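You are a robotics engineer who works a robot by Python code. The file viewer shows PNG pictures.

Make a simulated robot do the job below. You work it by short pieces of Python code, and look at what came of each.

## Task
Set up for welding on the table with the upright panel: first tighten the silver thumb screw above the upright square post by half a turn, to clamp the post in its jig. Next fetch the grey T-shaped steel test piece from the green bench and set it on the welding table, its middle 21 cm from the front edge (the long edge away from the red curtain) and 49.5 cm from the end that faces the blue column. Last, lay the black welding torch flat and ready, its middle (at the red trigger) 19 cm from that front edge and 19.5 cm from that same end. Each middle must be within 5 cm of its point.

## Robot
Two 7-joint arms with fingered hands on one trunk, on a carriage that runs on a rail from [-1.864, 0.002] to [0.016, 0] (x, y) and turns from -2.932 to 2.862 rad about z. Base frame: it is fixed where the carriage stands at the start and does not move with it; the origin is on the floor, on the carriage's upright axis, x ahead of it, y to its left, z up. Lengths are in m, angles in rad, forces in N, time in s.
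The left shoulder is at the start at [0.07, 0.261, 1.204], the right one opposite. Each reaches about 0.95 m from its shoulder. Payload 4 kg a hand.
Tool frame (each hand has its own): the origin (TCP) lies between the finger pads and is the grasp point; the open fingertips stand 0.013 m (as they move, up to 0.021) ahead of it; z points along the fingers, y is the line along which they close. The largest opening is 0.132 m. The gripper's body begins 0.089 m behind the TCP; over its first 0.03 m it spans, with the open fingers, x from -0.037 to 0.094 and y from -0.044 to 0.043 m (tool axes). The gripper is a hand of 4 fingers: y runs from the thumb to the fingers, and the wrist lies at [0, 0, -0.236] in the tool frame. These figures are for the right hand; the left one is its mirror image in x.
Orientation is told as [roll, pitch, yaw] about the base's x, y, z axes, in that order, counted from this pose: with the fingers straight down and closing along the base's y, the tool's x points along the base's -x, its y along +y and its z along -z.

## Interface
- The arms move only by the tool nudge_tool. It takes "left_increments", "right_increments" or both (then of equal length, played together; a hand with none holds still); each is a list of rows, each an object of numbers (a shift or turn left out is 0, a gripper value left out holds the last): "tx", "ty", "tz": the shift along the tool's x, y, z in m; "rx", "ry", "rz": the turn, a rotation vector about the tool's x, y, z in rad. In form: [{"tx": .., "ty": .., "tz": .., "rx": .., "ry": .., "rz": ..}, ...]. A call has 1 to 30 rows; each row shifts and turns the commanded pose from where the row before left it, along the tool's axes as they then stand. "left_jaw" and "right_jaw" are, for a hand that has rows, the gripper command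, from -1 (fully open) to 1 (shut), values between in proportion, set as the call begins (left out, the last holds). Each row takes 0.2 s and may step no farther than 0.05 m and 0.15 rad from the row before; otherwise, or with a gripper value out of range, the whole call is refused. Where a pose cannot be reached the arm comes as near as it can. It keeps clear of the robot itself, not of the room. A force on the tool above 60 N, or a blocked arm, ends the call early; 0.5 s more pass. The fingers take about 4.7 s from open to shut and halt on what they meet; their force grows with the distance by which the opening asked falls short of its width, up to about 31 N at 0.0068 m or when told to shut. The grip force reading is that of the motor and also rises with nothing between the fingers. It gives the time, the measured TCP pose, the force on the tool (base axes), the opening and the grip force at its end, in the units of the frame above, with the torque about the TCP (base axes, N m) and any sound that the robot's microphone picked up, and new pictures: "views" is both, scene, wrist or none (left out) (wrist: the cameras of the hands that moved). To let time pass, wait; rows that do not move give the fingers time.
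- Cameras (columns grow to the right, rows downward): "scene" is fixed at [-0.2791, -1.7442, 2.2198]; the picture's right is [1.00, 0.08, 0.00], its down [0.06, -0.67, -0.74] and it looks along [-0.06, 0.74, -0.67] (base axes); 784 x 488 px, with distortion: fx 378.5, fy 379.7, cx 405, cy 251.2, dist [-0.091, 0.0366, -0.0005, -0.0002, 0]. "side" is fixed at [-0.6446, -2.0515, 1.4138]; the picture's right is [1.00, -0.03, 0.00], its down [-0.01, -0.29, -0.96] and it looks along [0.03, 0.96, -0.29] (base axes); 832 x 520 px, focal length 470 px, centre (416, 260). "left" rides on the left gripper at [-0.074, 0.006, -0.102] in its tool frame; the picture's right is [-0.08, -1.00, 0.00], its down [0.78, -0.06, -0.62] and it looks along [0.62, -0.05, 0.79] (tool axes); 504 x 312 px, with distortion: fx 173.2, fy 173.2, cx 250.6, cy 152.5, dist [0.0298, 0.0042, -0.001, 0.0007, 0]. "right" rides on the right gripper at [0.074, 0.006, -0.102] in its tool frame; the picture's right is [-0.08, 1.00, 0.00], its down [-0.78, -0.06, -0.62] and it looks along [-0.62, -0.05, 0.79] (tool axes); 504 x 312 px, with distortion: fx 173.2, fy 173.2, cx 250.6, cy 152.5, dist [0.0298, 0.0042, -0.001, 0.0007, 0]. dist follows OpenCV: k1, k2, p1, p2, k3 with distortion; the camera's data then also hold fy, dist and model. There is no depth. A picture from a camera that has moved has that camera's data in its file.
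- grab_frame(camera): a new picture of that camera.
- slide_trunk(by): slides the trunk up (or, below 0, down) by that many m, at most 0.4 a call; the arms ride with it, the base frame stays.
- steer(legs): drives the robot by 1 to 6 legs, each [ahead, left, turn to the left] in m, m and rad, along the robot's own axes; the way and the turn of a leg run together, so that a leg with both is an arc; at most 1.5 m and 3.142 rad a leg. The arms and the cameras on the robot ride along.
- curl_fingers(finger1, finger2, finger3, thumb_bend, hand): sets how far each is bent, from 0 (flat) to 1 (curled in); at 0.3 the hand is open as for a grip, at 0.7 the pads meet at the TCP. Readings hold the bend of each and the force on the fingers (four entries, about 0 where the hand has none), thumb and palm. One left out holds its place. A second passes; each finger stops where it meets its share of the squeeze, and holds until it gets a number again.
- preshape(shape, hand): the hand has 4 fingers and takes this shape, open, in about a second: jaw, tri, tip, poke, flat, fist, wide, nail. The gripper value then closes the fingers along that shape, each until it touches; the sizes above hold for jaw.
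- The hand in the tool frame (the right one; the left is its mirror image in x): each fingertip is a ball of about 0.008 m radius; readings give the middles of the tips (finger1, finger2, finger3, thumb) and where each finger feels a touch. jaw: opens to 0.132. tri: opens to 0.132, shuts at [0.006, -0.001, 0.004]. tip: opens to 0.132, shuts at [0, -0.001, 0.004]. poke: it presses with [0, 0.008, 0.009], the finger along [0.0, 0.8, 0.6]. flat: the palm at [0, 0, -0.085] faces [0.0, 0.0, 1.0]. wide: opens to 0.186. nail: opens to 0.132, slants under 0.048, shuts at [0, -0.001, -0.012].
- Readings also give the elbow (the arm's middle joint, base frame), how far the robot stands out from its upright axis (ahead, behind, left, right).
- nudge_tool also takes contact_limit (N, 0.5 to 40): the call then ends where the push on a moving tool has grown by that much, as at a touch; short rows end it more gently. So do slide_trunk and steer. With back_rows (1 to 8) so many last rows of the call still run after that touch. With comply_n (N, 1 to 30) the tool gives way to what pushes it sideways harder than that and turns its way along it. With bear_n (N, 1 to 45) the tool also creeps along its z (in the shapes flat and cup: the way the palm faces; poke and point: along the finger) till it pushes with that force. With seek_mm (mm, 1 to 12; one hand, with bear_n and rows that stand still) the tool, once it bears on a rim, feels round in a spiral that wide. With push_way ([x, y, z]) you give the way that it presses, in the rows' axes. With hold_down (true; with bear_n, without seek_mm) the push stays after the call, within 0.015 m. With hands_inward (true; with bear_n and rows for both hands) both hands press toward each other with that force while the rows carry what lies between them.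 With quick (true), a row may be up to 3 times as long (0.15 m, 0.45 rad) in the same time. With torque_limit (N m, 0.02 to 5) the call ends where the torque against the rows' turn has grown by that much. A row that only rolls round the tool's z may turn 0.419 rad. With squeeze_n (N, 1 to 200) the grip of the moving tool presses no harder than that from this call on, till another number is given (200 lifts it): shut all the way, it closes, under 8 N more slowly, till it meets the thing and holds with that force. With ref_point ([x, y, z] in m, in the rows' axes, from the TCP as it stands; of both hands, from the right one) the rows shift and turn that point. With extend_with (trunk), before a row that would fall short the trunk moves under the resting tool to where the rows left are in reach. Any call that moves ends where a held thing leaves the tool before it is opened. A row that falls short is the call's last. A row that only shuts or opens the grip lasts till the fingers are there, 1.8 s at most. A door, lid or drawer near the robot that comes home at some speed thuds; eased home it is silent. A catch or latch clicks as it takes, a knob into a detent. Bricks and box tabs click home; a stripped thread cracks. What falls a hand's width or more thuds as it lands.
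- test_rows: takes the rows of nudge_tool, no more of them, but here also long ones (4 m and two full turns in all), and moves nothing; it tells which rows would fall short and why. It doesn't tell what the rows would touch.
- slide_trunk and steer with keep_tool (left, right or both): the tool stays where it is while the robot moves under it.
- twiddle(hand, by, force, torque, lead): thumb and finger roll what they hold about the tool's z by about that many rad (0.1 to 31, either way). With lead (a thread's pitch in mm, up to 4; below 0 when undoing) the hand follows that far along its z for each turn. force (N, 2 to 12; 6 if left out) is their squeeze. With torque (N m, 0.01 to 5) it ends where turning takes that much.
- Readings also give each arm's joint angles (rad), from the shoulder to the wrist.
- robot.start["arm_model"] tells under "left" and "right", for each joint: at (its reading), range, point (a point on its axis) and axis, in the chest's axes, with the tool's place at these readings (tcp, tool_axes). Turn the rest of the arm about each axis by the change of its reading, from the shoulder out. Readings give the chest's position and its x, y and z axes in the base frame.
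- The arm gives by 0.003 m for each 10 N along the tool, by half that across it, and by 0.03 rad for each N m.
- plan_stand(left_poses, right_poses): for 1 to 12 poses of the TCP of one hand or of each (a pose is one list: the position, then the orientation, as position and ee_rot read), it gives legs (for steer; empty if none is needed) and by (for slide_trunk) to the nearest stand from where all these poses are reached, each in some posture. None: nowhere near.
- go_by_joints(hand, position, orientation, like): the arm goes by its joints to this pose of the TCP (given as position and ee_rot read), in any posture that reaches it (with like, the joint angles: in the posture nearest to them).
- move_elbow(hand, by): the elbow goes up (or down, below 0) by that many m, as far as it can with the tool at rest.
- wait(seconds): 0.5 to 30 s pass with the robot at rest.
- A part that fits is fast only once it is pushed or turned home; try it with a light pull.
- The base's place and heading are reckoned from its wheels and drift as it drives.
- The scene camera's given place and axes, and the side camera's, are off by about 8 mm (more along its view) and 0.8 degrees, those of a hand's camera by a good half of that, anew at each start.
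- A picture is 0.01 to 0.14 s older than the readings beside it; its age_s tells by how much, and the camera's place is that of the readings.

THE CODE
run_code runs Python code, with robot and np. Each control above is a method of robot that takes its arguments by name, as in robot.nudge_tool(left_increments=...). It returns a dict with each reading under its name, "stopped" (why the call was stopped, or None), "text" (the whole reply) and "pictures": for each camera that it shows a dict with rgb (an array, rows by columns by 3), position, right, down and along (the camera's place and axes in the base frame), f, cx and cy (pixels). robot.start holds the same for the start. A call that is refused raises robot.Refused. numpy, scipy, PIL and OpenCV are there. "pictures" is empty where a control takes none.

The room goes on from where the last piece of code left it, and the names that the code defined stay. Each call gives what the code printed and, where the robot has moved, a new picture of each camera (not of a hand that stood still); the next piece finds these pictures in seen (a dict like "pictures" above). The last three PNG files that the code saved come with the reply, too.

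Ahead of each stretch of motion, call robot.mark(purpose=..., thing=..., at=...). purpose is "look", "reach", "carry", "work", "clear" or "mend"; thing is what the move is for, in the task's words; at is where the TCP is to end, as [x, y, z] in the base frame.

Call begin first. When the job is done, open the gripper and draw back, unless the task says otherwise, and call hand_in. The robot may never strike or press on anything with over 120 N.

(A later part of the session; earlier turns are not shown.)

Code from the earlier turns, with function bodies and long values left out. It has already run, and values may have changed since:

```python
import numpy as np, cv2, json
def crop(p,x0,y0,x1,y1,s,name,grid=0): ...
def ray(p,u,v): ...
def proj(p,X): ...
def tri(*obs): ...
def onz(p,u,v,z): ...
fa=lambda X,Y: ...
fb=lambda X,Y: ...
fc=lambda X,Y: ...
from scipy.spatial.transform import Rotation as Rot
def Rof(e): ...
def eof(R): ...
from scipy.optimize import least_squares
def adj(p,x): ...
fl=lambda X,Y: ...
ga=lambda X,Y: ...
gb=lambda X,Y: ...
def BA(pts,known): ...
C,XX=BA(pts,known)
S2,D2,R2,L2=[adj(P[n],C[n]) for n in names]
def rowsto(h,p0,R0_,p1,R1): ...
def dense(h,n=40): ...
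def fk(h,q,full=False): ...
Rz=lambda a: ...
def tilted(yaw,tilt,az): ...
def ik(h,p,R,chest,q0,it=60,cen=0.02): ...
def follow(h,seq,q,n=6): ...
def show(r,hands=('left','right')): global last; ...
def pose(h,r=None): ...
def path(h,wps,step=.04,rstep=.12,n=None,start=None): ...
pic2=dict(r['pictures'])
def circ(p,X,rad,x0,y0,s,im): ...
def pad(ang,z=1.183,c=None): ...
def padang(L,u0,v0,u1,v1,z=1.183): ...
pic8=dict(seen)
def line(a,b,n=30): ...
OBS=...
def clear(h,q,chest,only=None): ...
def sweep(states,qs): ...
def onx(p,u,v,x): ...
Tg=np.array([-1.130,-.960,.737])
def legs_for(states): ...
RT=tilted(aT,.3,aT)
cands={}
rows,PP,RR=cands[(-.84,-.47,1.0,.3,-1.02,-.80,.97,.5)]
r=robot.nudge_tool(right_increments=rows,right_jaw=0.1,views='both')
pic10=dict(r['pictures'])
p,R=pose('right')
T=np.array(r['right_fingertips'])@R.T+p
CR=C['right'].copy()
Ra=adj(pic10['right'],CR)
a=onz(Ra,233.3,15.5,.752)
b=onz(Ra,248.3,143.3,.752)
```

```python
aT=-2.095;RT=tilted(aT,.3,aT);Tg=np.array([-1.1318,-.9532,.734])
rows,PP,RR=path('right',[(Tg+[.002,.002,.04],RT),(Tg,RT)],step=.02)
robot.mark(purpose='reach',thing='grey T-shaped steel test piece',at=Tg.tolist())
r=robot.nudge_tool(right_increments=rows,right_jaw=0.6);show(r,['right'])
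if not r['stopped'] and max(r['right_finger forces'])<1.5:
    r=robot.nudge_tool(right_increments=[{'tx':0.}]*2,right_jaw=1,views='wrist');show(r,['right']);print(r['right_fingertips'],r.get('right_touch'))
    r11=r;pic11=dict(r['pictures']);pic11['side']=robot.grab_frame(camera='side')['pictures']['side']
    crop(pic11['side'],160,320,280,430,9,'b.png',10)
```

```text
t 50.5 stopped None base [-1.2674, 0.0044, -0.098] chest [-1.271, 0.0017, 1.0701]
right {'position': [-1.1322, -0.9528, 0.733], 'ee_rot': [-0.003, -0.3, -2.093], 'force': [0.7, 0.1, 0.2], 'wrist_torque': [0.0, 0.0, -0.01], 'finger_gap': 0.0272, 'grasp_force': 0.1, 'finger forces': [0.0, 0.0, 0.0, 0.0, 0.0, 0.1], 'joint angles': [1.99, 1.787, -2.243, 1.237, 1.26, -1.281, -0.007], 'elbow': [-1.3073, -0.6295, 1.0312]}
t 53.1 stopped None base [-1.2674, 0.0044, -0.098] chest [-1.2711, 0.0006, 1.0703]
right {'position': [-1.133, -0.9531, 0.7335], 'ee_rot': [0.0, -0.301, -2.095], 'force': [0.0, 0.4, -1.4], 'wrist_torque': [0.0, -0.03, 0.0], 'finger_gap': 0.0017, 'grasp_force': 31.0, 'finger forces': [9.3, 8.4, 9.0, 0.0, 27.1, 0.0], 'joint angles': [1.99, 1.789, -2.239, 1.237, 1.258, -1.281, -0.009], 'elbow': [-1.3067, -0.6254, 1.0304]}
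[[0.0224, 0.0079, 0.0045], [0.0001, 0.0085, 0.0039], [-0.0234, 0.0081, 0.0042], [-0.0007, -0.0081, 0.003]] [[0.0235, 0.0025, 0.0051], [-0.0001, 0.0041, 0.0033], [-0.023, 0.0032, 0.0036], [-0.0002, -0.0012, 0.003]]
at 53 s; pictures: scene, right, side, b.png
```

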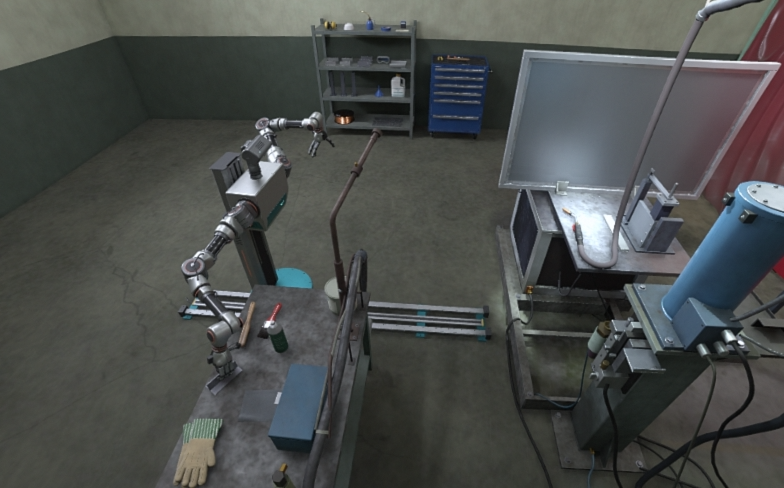

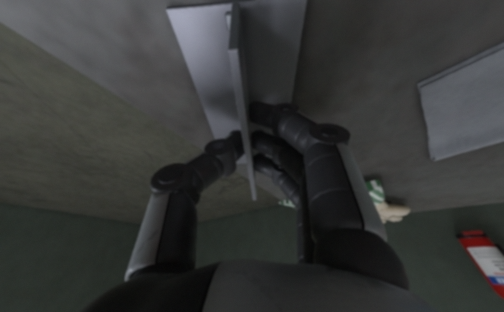

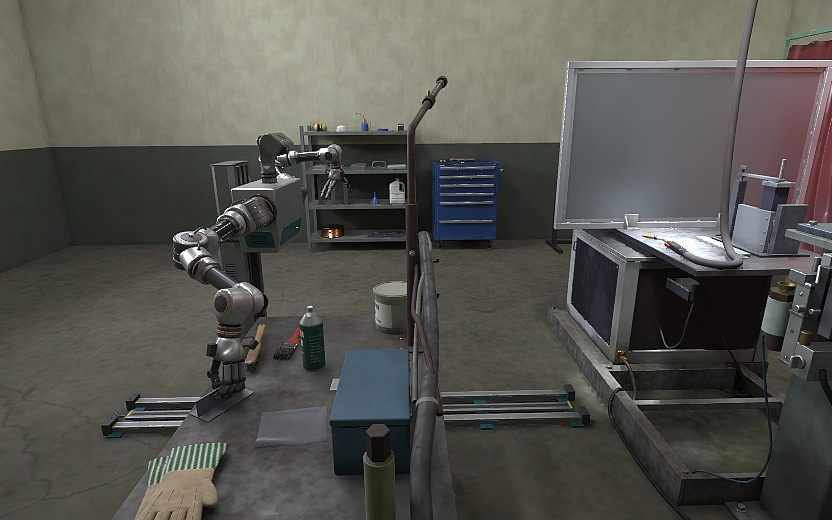

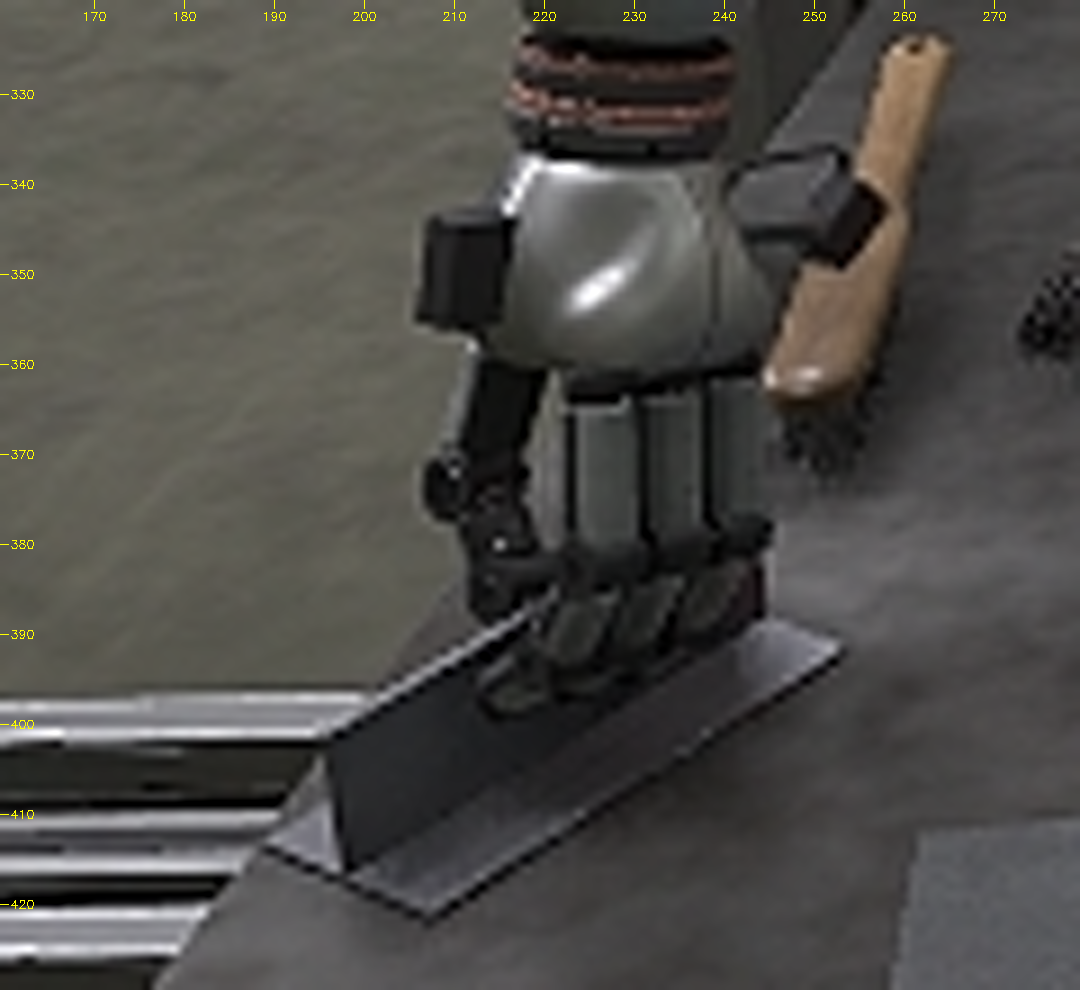

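```python
Tt=np.array([.783,.288,.831])
robot.mark(purpose='carry',thing='grey T-shaped steel test piece',at=Tt.tolist())
rows,PP,RR=path('right',[(Tg+[.006,.01,.075],RT)],step=.025,start=(Tg,RT))
r=robot.nudge_tool(right_increments=rows,views='wrist');show(r,['right']);pic12=dict(r['pictures'])
Tpts=np.array([[a,b,c] for a in(-.075,0,.075) for b in(-.035,.035) for c in(-.034,)])@Rz(aT).T@RT
rows,PP,RR=path('right',[([-1.02,-.80,.99],tilted(-1.65,.5,-1.3)),([-.845,-.47,1.02],tilted(-.7,.35,-.6)),([-.735,-.12,.99],tilted(.3,.3,.3))],step=.04,rstep=.12)
hp=np.concatenate([Tpts@R.T+p for p,R in zip(PP,RR)])
print(len(rows),{k:round(float(np.linalg.norm(hp[:,None]-OBS[k][0][None],axis=2).min()-OBS[k][1]),3) for k in('can','bucket','arch','pipe')})
print(robot.test_rows(right_increments=rows)['text'])
```

```text
t 54.9 stopped None base [-1.2674, 0.0044, -0.098] chest [-1.2711, 0.0005, 1.0701]
right {'position': [-1.1267, -0.9426, 0.8101], 'ee_rot': [-0.001, -0.301, -2.093], 'force': [-0.3, -0.2, -4.9], 'wrist_torque': [0.05, -0.05, 0.02], 'finger_gap': 0.0016, 'grasp_force': 30.9, 'finger forces': [8.9, 9.0, 9.1, 0.0, 26.7, 0.1], 'joint angles': [2.021, 1.834, -2.004, 1.335, 1.159, -1.536, -0.038], 'elbow': [-1.318, -0.6229, 1.03]}
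27 {'can': 0.052, 'bucket': 0.119, 'arch': 0.112, 'pipe': 0.168}
every row is in reach
right fingertips at the last pose, as now bent (base frame): [[-0.753, -0.12, 0.979], [-0.733, -0.114, 0.986], [-0.711, -0.108, 0.992], [-0.729, -0.128, 0.987]]
at 55 s; pictures: scene, right, side
```

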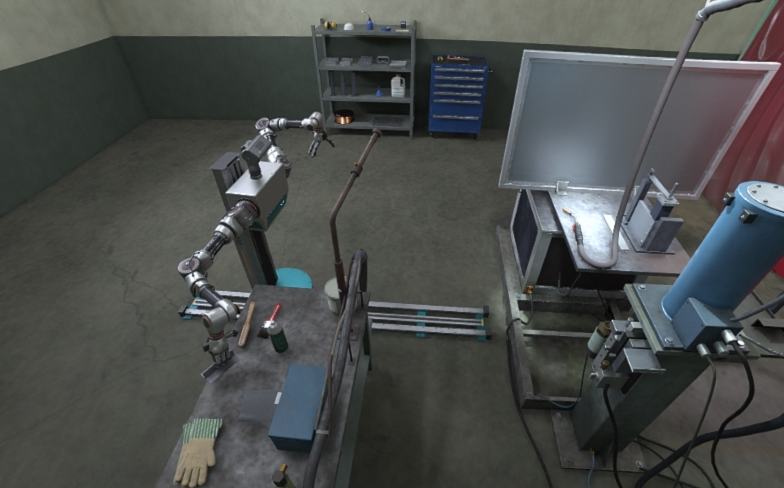

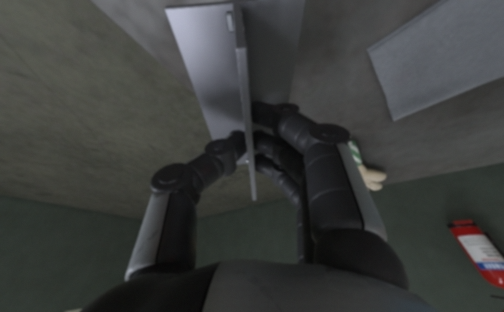

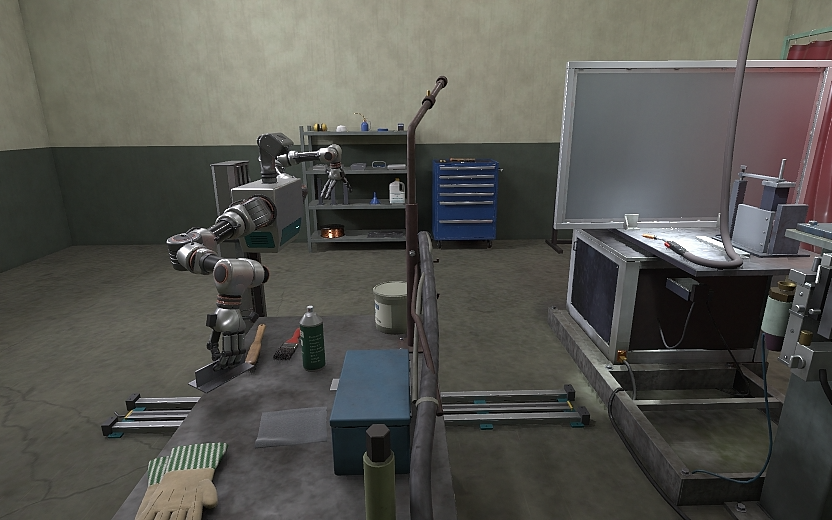

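```python
r=robot.nudge_tool(right_increments=rows,views='wrist');show(r,['right'])
qs={h:last[h+'_joint angles'] for h in('left','right')};zc=1.07
for S_ in ([(-1.267,-.098),(.012,.6)],[(-1.267,-.098),(-.9,.6),(.012,.6)],[(-1.267,-.098),(-1.05,.6),(.012,.6)]):
    print(S_,sweep([(a,b,zc) for a,b in S_],qs))
```

```text
t 61.5 stopped None base [-1.2674, 0.0044, -0.098] chest [-1.2698, 0.0007, 1.0713]
right {'position': [-0.7315, -0.1217, 0.9903], 'ee_rot': [-0.001, -0.304, 0.296], 'force': [-0.3, -0.1, -5.3], 'wrist_torque': [-0.01, -0.01, -0.04], 'finger_gap': 0.0013, 'grasp_force': 30.6, 'finger forces': [9.5, 8.0, 9.3, 0.0, 26.4, 0.1], 'joint angles': [1.885, 0.539, -1.532, 2.093, 1.625, -1.489, -0.394], 'elbow': [-0.9243, -0.4618, 1.1764]}
[(-1.267, -0.098), (0.012, 0.6)] {('right', 'pipe'): 0.121, ('right', 'arch'): 0.044, ('right', 'panel'): 0.243, ('right', 'hose'): 0.213, ('right', 'bucket'): 0.216}
[(-1.267, -0.098), (-0.9, 0.6), (0.012, 0.6)] {('right', 'pipe'): 0.175, ('right', 'arch'): 0.08, ('right', 'panel'): 0.243, ('right', 'hose'): 0.213, ('right', 'bucket'): 0.23}
[(-1.267, -0.098), (-1.05, 0.6), (0.012, 0.6)] {('right', 'pipe'): 0.195, ('right', 'arch'): 0.106, ('right', 'panel'): 0.243, ('right', 'hose'): 0.213, ('right', 'bucket'): 0.237}
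at 62 s; pictures: scene, right, side
```

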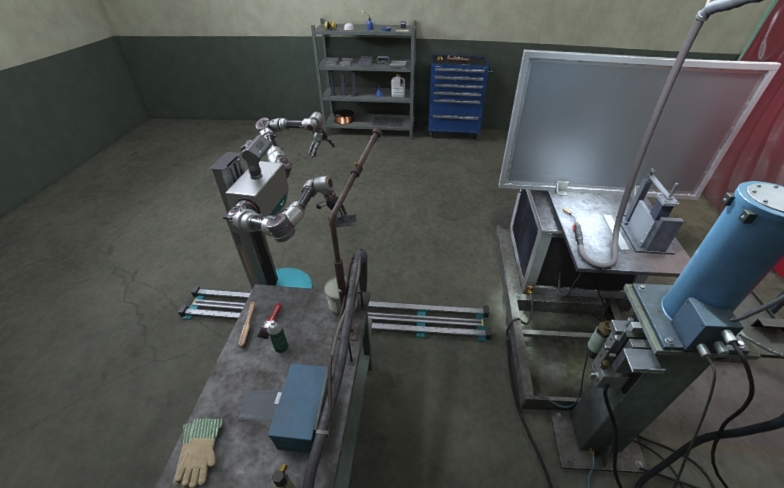

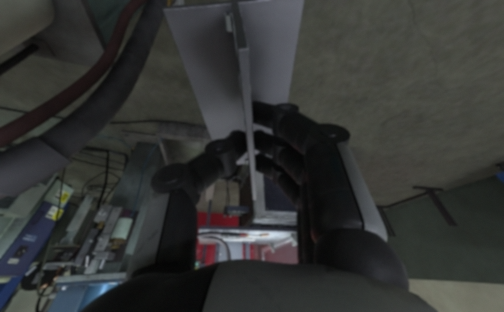

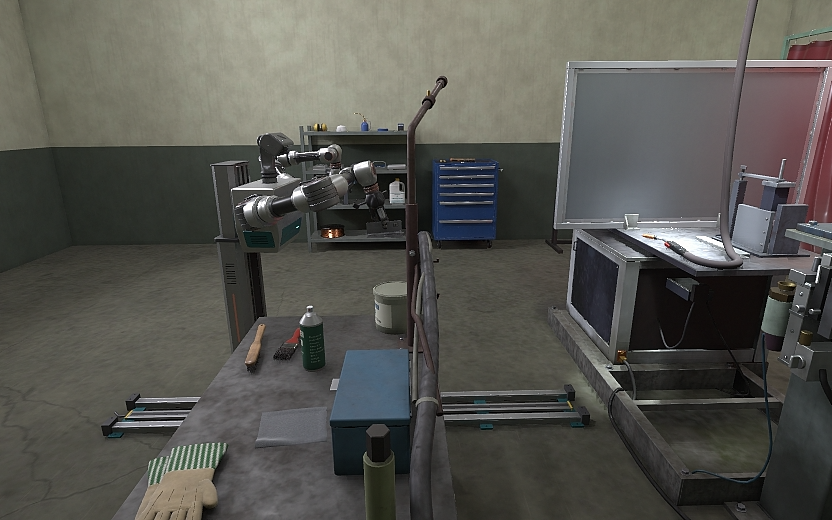

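```python
robot.mark(purpose='carry',thing='grey T-shaped steel test piece',at=Tt.tolist())
r=robot.steer(legs=legs_for([(-1.269,-.098),(-.95,.6),(.012,.6)]));show(r)
pic13={k:robot.grab_frame(camera=k)['pictures'][k] for k in('right','side','scene')};r13=r
crop(pic13['right'],130,0,400,230,4,'a.png',10)
crop(pic13['side'],560,130,700,260,7,'b.png',10)
```

```text
t 68.7 stopped None base [0.0097, -0.0027, 0.605] chest [0.0091, -0.0004, 1.0699]
left {'position': [-0.1938, 0.6422, 1.0131], 'ee_rot': [-0.142, -0.047, 3.045], 'force': [0.3, -0.5, 0.3], 'wrist_torque': [-0.01, -0.02, -0.01], 'finger_gap': 0.1311, 'grasp_force': 0.1, 'finger forces': [0.0, 0.1, 0.0, 0.1, 0.0, 0.0], 'joint angles': [1.133, 2.365, -0.845, 2.295, 1.927, -1.604, -2.222], 'elbow': [-0.4201, 0.3599, 1.1953]}
right {'position': [0.4988, 0.2555, 0.9917], 'ee_rot': [0.0, -0.302, 1.001], 'force': [0.2, 1.1, -4.9], 'wrist_torque': [0.04, 0.01, 0.04], 'finger_gap': 0.0001, 'grasp_force': 30.6, 'finger forces': [9.2, 8.5, 9.2, 0.0, 26.5, 0.1], 'joint angles': [1.887, 0.539, -1.532, 2.093, 1.625, -1.491, -0.394], 'elbow': [0.5688, -0.1278, 1.1753]}
at 69 s; pictures: scene, right, left, side, a.png, b.png
```

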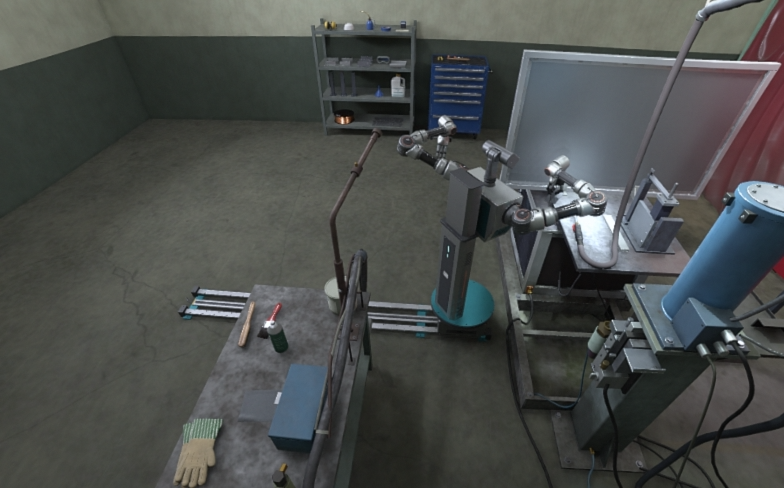

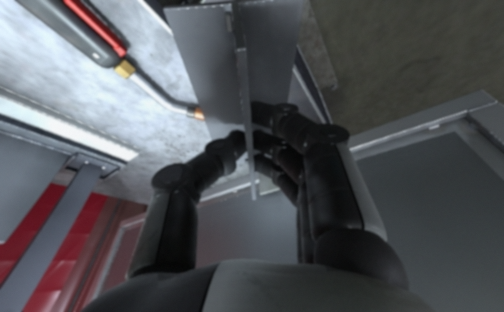

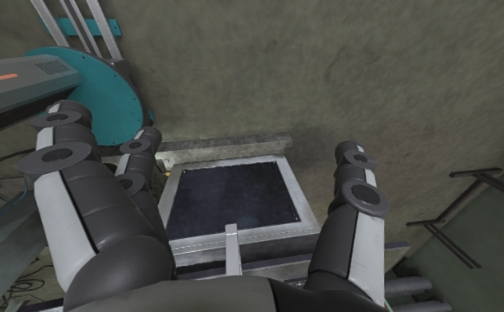

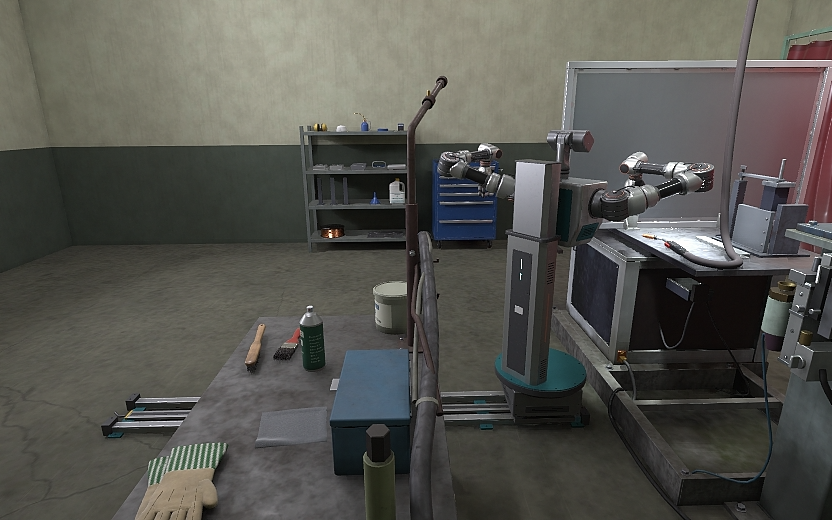

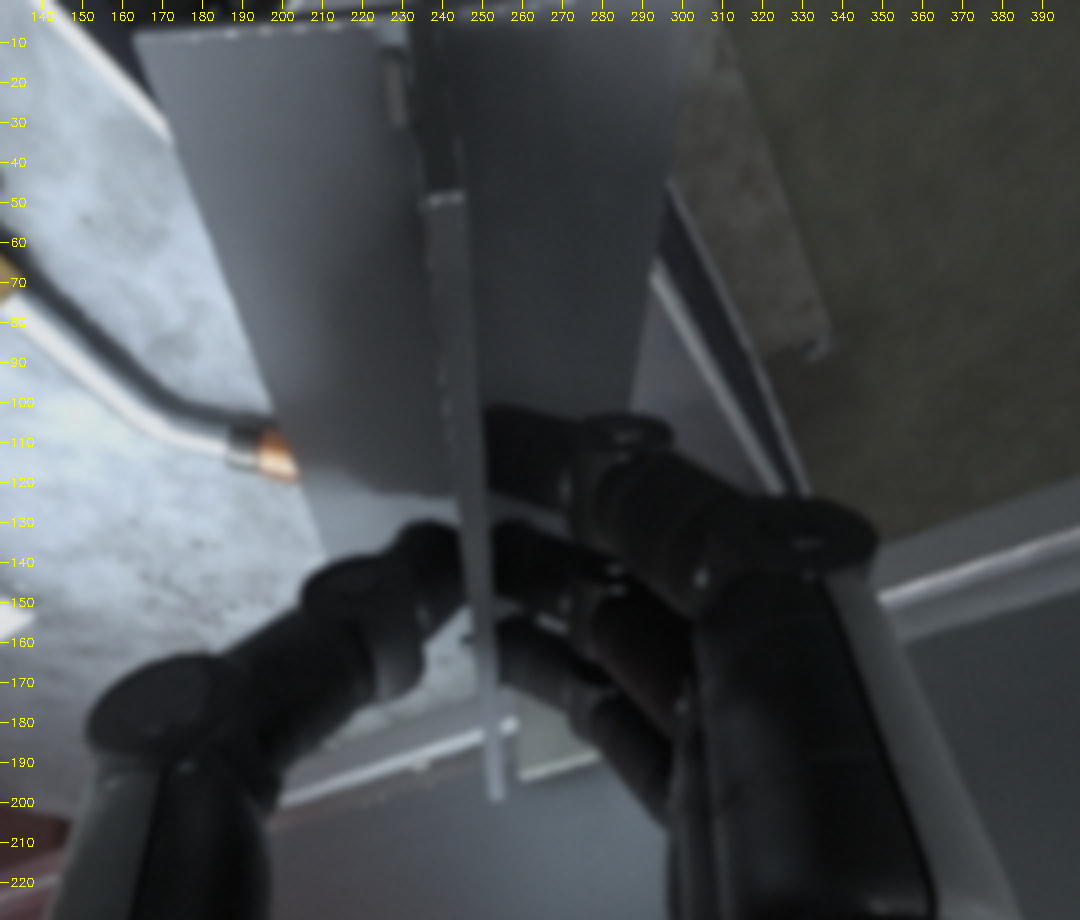

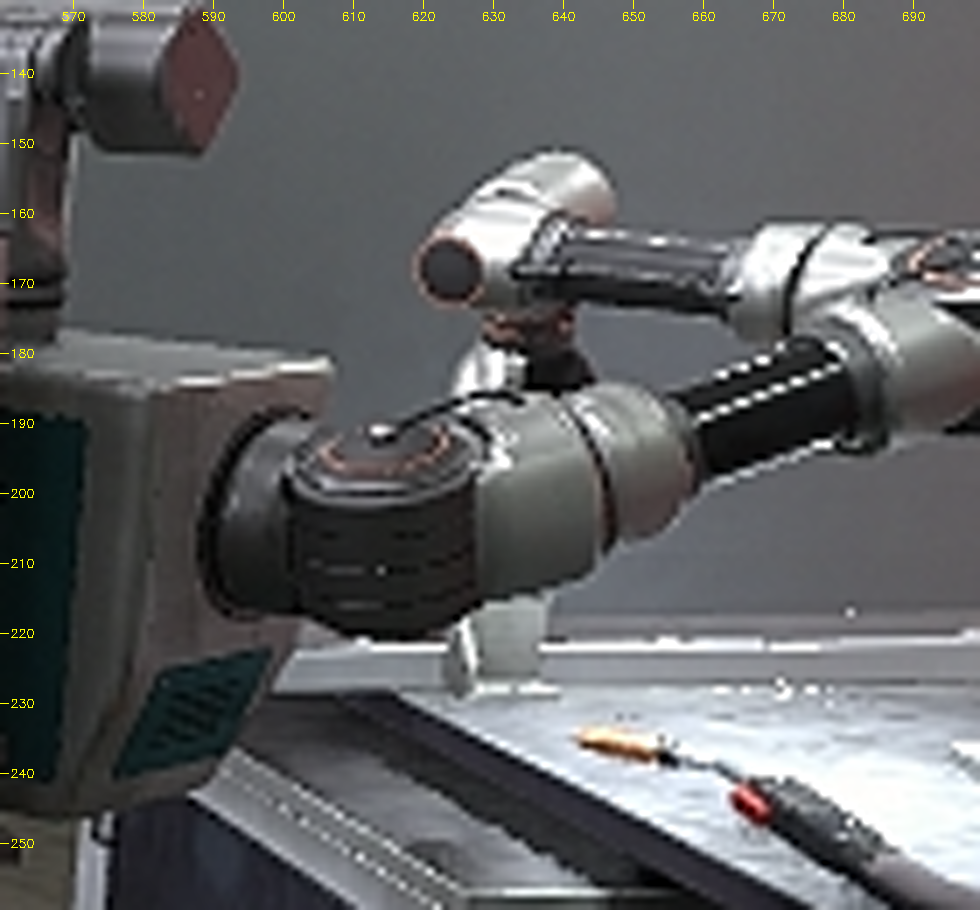

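```python
Rb=adj(pic13['right'],CR)
print('front edge',onz(Rb,143,0,.797),onz(Rb,171,31,.797),'strip',onz(Rb,139,154,.803),onz(Rb,127,161,.803))
crop(pic11['right'],130,0,400,230,4,'a.png',10)
crop(pic13['right'],0,0,220,200,5,'b.png',10)
mod=np.array([[-.075,0,.05],[.075,0,.05],[-.075,-.035,.004],[.075,-.002,.004]])
uv=np.array([[241,49],[253.7,199.5],[163.3,8.3],[248,160]])
p,R=pose('right')
def f(x):
    Rm=Rot.from_euler('xyz',x[3:]).as_matrix();X=mod@Rm.T+x[:3]
    e=list((proj(Rb,X)-uv).ravel())
    for sgn,qq in((-1,[(173,36),(198,103),(211,138)]),(1,[(303,5),(296.5,44),(287,101)])):
        a,b=proj(Rb,np.array([[-.075,sgn*.035,.004],[.075,sgn*.035,.004]])@Rm.T+x[:3]);d=(b-a)/np.linalg.norm(b-a)
        e+=[d[0]*(q_[1]-a[1])-d[1]*(q_[0]-a[0]) for q_ in qq]
    return e
s=least_squares(f,np.r_[p-[0,0,.034],0,0,1.0]);print(s.x.round(4),(s.x[:3]-p).round(4),np.round(s.fun,1))
RTh=R.T@Rot.from_euler('xyz',s.x[3:]).as_matrix();pTh=R.T@(s.x[:3]-p)
```

```text
front edge [0.5771 0.1607 0.797 ] [0.579  0.1974 0.797 ] strip [0.8973 0.31   0.803 ] [0.9574 0.3072 0.803 ]
[ 5.008e-01  2.583e-01  9.530e-01 -8.310e-02  7.000e-04  9.756e-01] [ 0.002   0.0028 -0.0387] [-0.  -0.1 -0.1 -1.5 -0.3  0.1 -0.2  1.7  0.2 -0.  -0.   0.   0.2  0.3]
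at 69 s; pictures: a.png, b.png
```

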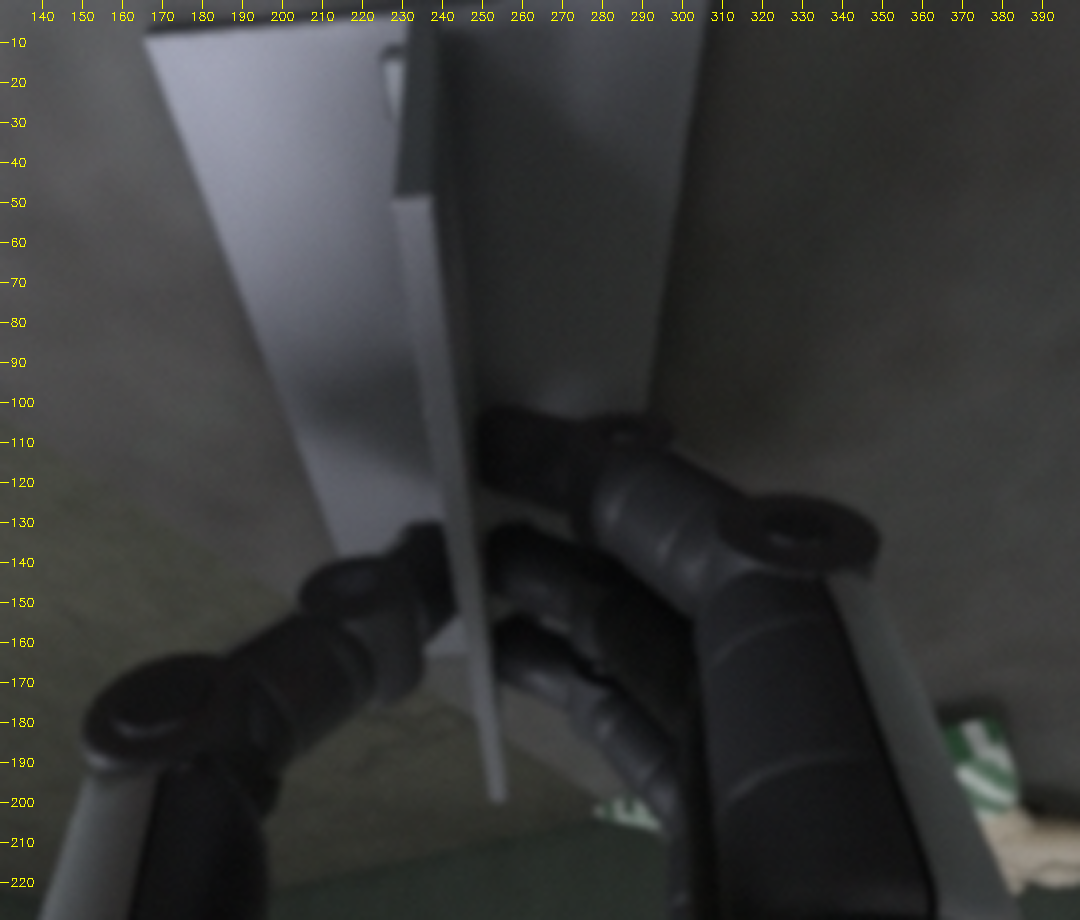

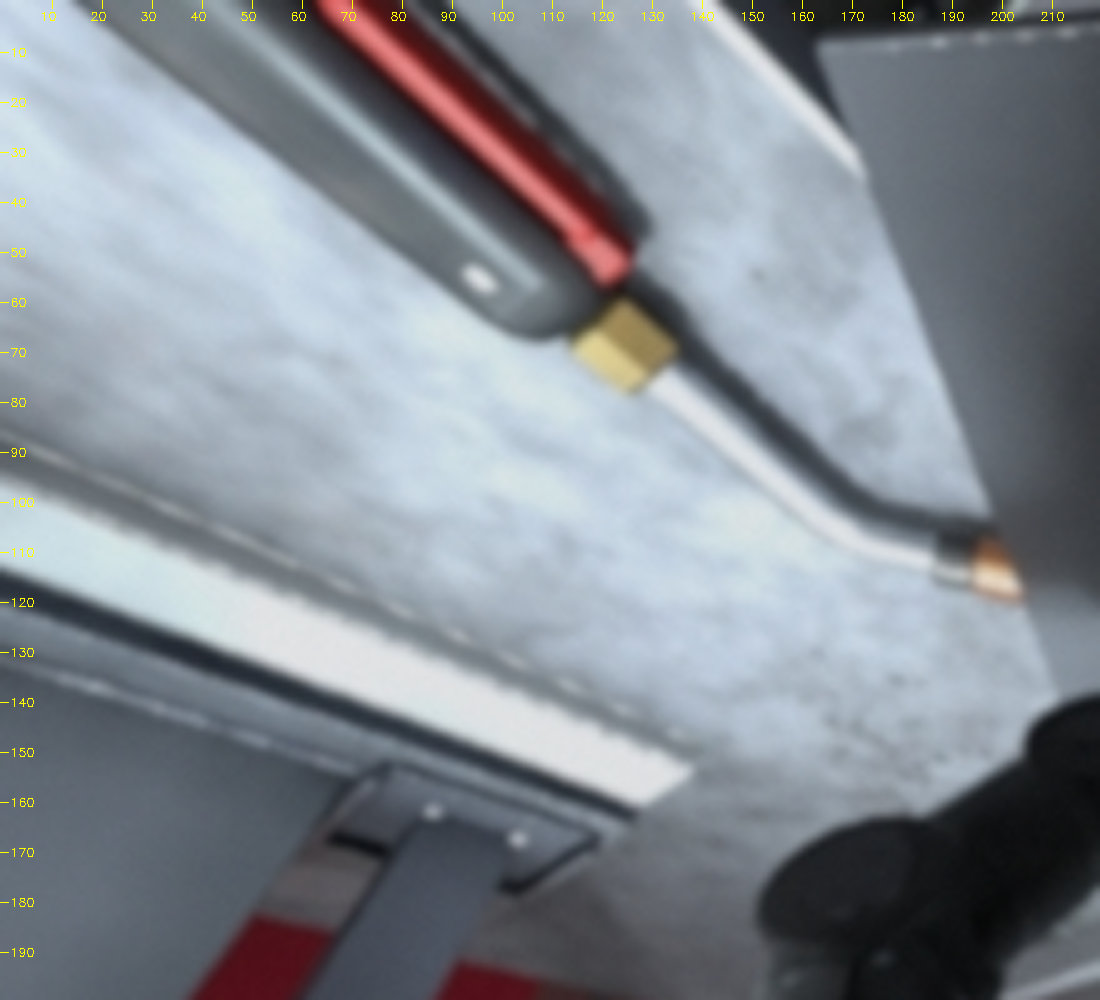

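```python
print(tri((pic2['left'],361,60.5),(Rb,138,153.5)))
Rp=Rz(1.55)@RTh.T;pp=np.array([.784,.290,.797])-Rp@pTh;print(pp,eof(Rp))
rows,PP,RR=path('right',[([.68,.283,.94],Rz(1.36)@RTh.T),(pp+[-.012,0,.05],Rp),(pp+[0,0,.012],Rp)],step=.03)
t=robot.test_rows(right_increments=rows);print(t['text'],PP.round(3))
if t['text'].startswith('every'):
    robot.mark(purpose='carry',thing='grey T-shaped steel test piece',at=pp.tolist())
    r=robot.nudge_tool(right_increments=rows);show(r,['right'])
    if not r['stopped'] and r['right_force'][2]<-3:
        d=Rp.T@[0,0,-.002]
        r=robot.nudge_tool(right_increments=[dict(tx=d[0],ty=d[1],tz=d[2])]*14,contact_limit=4,views='both');show(r,['right'])
        pic14=dict(r['pictures']);pic14['side']=robot.grab_frame(camera='side')['pictures']['side']
        crop(pic14['side'],640,160,770,280,8,'b.png',10);crop(pic14['scene'],550,150,660,275,8,'c.png',10)
```

```text
(array([0.8688, 0.3033, 0.8198]), [0.004, 0.004])
[0.78700582 0.28649533 0.83556192] [ 0.08706497 -0.30372595  1.54942535]
every row is in reach
right fingertips at the last pose, as now bent (base frame): [[0.777, 0.266, 0.836], [0.777, 0.288, 0.843], [0.778, 0.31, 0.85], [0.793, 0.288, 0.844]] [[0.499 0.256 0.992]
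 [0.508 0.257 0.989]
 [0.527 0.261 0.984]
 [0.552 0.266 0.977]
 [0.578 0.27  0.97 ]
 [0.604 0.275 0.962]
 [0.631 0.278 0.954]
 [0.659 0.281 0.946]
 [0.688 0.284 0.938]
 [0.716 0.285 0.928]
 [0.743 0.286 0.916]
 [0.765 0.286 0.9  ]
 [0.779 0.287 0.878]
 [0.785 0.287 0.857]
 [0.787 0.286 0.848]]
t 72.6 stopped None base [0.0099, -0.0027, 0.605] chest [0.0073, 0.0007, 1.0706]
right {'position': [0.785, 0.2867, 0.8479], 'ee_rot': [0.086, -0.303, 1.553], 'force': [-0.5, 0.5, -4.9], 'wrist_torque': [-0.03, 0.01, -0.04], 'finger_gap': 0.0, 'grasp_force': 31.6, 'finger forces': [9.2, 8.4, 9.2, 0.0, 26.7, 0.0], 'joint angles': [1.557, 0.264, -1.449, 0.693, 1.698, -1.417, -2.114], 'elbow': [0.5553, -0.0193, 1.0725]}
t 75.1 stopped stopped in row 10 (right hand): the force on the tool changed by as much as was asked; the commanded pose now lies on the row's line, as far along as the tool got base [0.0099, -0.0027, 0.605] chest [0.0071, 0.0008, 1.0705]
right {'position': [0.7855, 0.2879, 0.8337], 'ee_rot': [0.086, -0.303, 1.553], 'force': [0.1, 1.7, -3.6], 'wrist_torque': [-0.05, -0.07, 0.03], 'finger_gap': 0.0, 'grasp_force': 31.4, 'finger forces': [9.3, 9.2, 9.0, 0.1, 27.2, 0.0], 'joint angles': [1.536, 0.257, -1.442, 0.681, 1.686, -1.401, -2.124], 'elbow': [0.5501, -0.0153, 1.0632]}
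at 75 s; pictures: scene, right, side, b.png, c.png
```

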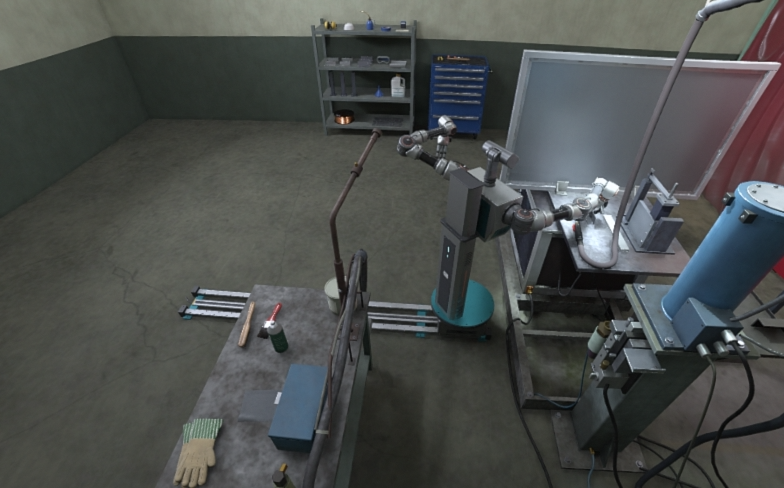

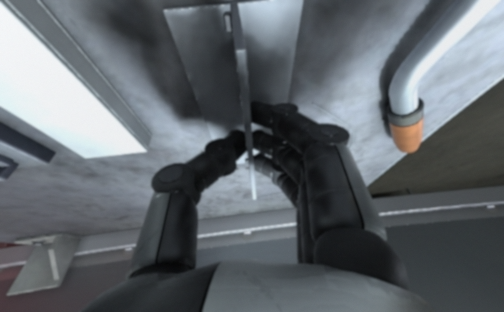

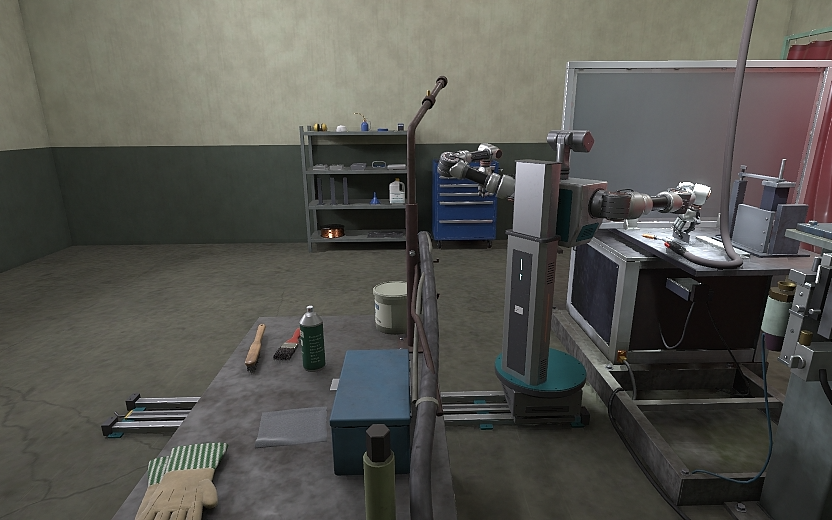

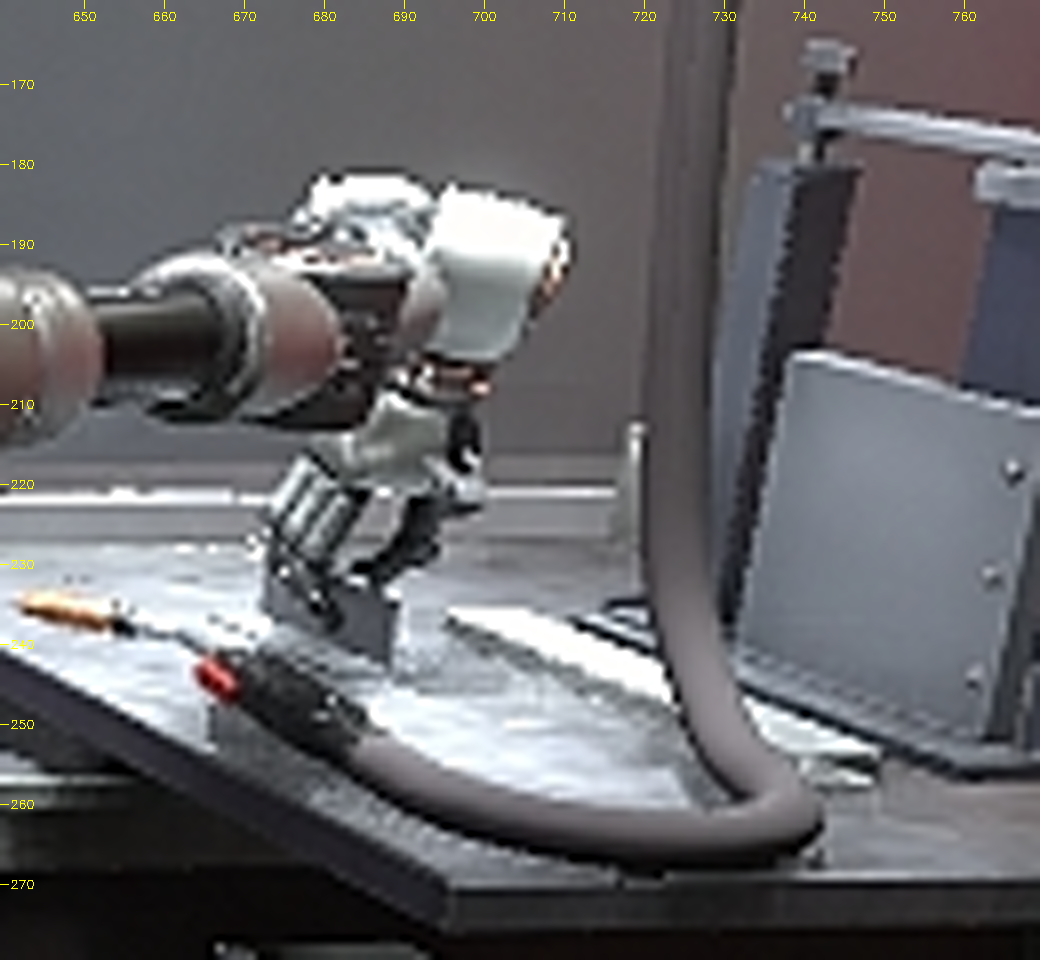

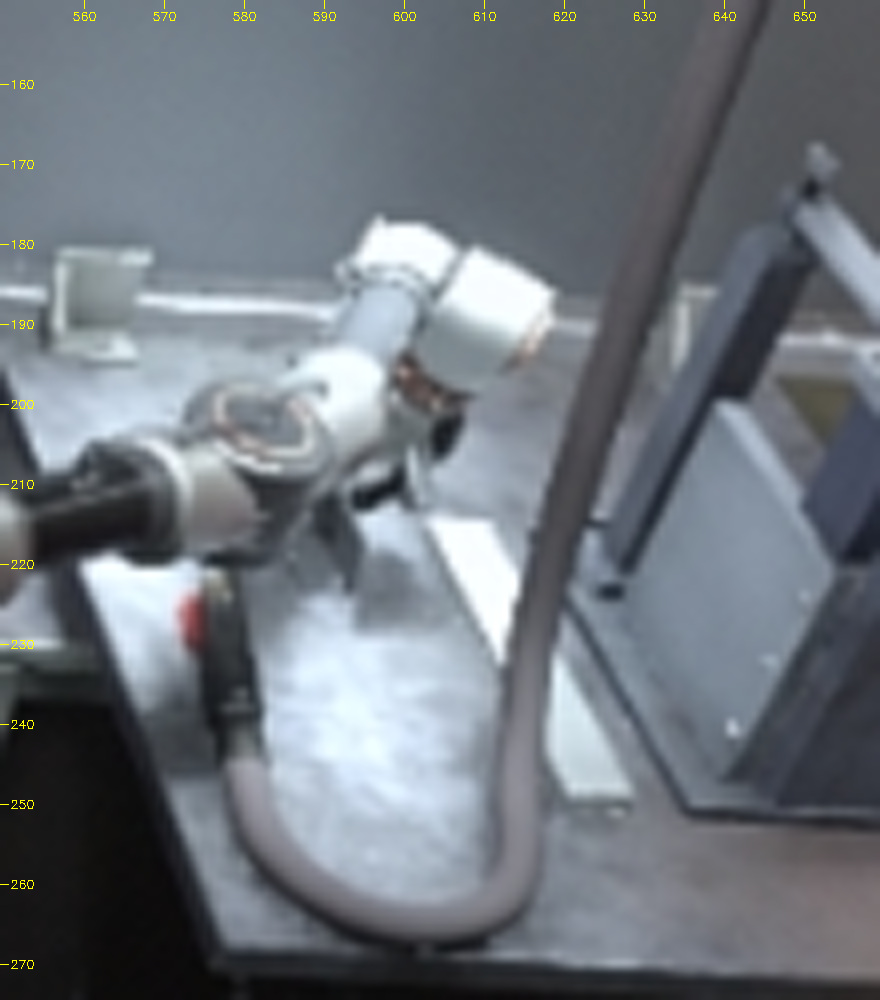

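```python
L8=pic8['left'];crop(L8,190,0,320,175,6,'a.png',10)
CL=C['left'].copy();CL[3:]=0;L8a=adj(L8,CL)
for n,(u,v) in dict(hf=(230.7,66),hr=(229,114),relief=(228,128),tf=(223,67),tr=(222.5,87),corner=(219,157)).items(): print(n,onz(L8a,u,v,.817 if n!='corner' else .799))
print('trigger from right',onz(Rb,123,54,.82),onz(Rb,66,0,.82),'nut',onz(Rb,124,69,.817))
```

```text
hf [0.6664 0.1609 0.817 ]
hr [0.643  0.0042 0.817 ]
relief [ 0.6327 -0.0521  0.817 ]
tf [0.6422 0.1596 0.817 ]
tr [0.6325 0.1004 0.817 ]
corner [ 0.5768 -0.1983  0.799 ]
trigger from right [0.6426 0.1735 0.82  ] [0.6311 0.1164 0.82  ] nut [0.6667 0.1834 0.817 ]
at 75 s; pictures: a.png
```

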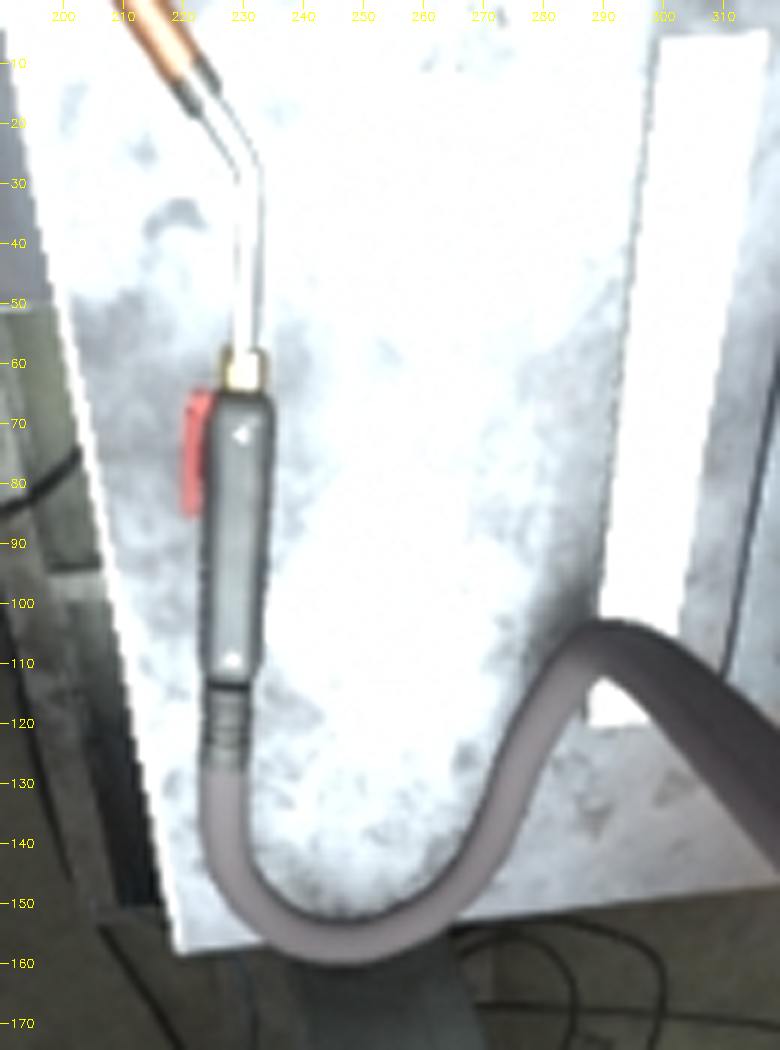

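```python
aH=1.42;RH=tilted(aH,0,0);Hg=np.array([.648,.060,.817])
p,R=pose('right')
robot.mark(purpose='clear',thing='grey T-shaped steel test piece',at=(p+[0,-.01,.06]).tolist())
r=robot.nudge_tool(right_increments=[{'tx':0.}],right_jaw=0.65);show(r,['right'])
p,R=pose('right')
rows,PP,RR=path('right',[(p+[-.003,-.014,.05],R),([.725,.19,.92],tilted(1.49,.17,1.5)),(Hg+[0,.003,.08],RH)],step=.028)
t=robot.test_rows(right_increments=rows);print(t['text'],PP[:6].round(3))
if t['text'].startswith('every') and max(r['right_finger forces'])<1:
    robot.mark(purpose='reach',thing='black welding torch',at=Hg.tolist())
    r=robot.nudge_tool(right_increments=rows,right_jaw=-0.1,views='both');show(r,['right'])
    pic15=dict(r['pictures']);pic15['side']=robot.grab_frame(camera='side')['pictures']['side']
    crop(pic15['right'],130,0,370,230,4,'a.png',10);crop(pic15['side'],640,160,770,280,8,'b.png',10)
    print(proj(adj(pic15['right'],CR),[[.640,.01,.817],Hg,[.664,.166,.817]]))
```

```text
t 77.4 stopped None base [0.0099, -0.0027, 0.605] chest [0.0078, -0.0003, 1.0707]
right {'position': [0.787, 0.2863, 0.8329], 'ee_rot': [0.087, -0.305, 1.552], 'force': [-0.3, 0.7, 0.0], 'wrist_torque': [0.0, 0.02, -0.02], 'finger_gap': 0.0239, 'grasp_force': 0.0, 'finger forces': [0.1, 0.0, 0.1, 0.0, 0.0, 0.0], 'joint angles': [1.532, 0.255, -1.44, 0.675, 1.686, -1.401, -2.128], 'elbow': [0.5514, -0.0177, 1.0634]}
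every row is in reach
right fingertips at the last pose, as now bent (base frame): [[0.623, 0.044, 0.891], [0.628, 0.067, 0.891], [0.631, 0.089, 0.891], [0.667, 0.06, 0.892]] [[0.787 0.286 0.833]
 [0.787 0.285 0.842]
 [0.787 0.28  0.862]
 [0.784 0.272 0.884]
 [0.775 0.257 0.9  ]
 [0.761 0.239 0.911]]
t 80.6 stopped None base [0.0099, -0.0027, 0.605] chest [0.0059, -0.0003, 1.068]
right {'position': [0.6455, 0.0639, 0.8974], 'ee_rot': [0.0, -0.003, 1.42], 'force': [-0.1, -0.2, -1.1], 'wrist_torque': [0.01, 0.02, 0.0], 'finger_gap': 0.0717, 'grasp_force': 0.0, 'finger forces': [0.0, 0.0, 0.1, 0.1, 0.0, 0.0], 'joint angles': [1.705, 0.948, -1.557, 1.976, 1.691, -1.649, -1.349], 'elbow': [0.574, -0.2718, 1.0995]}
[[239.95786425  39.88307055]
 [244.9555332   96.49039512]
 [252.01136802 168.67131852]]
at 81 s; pictures: scene, right, side, a.png, b.png
```

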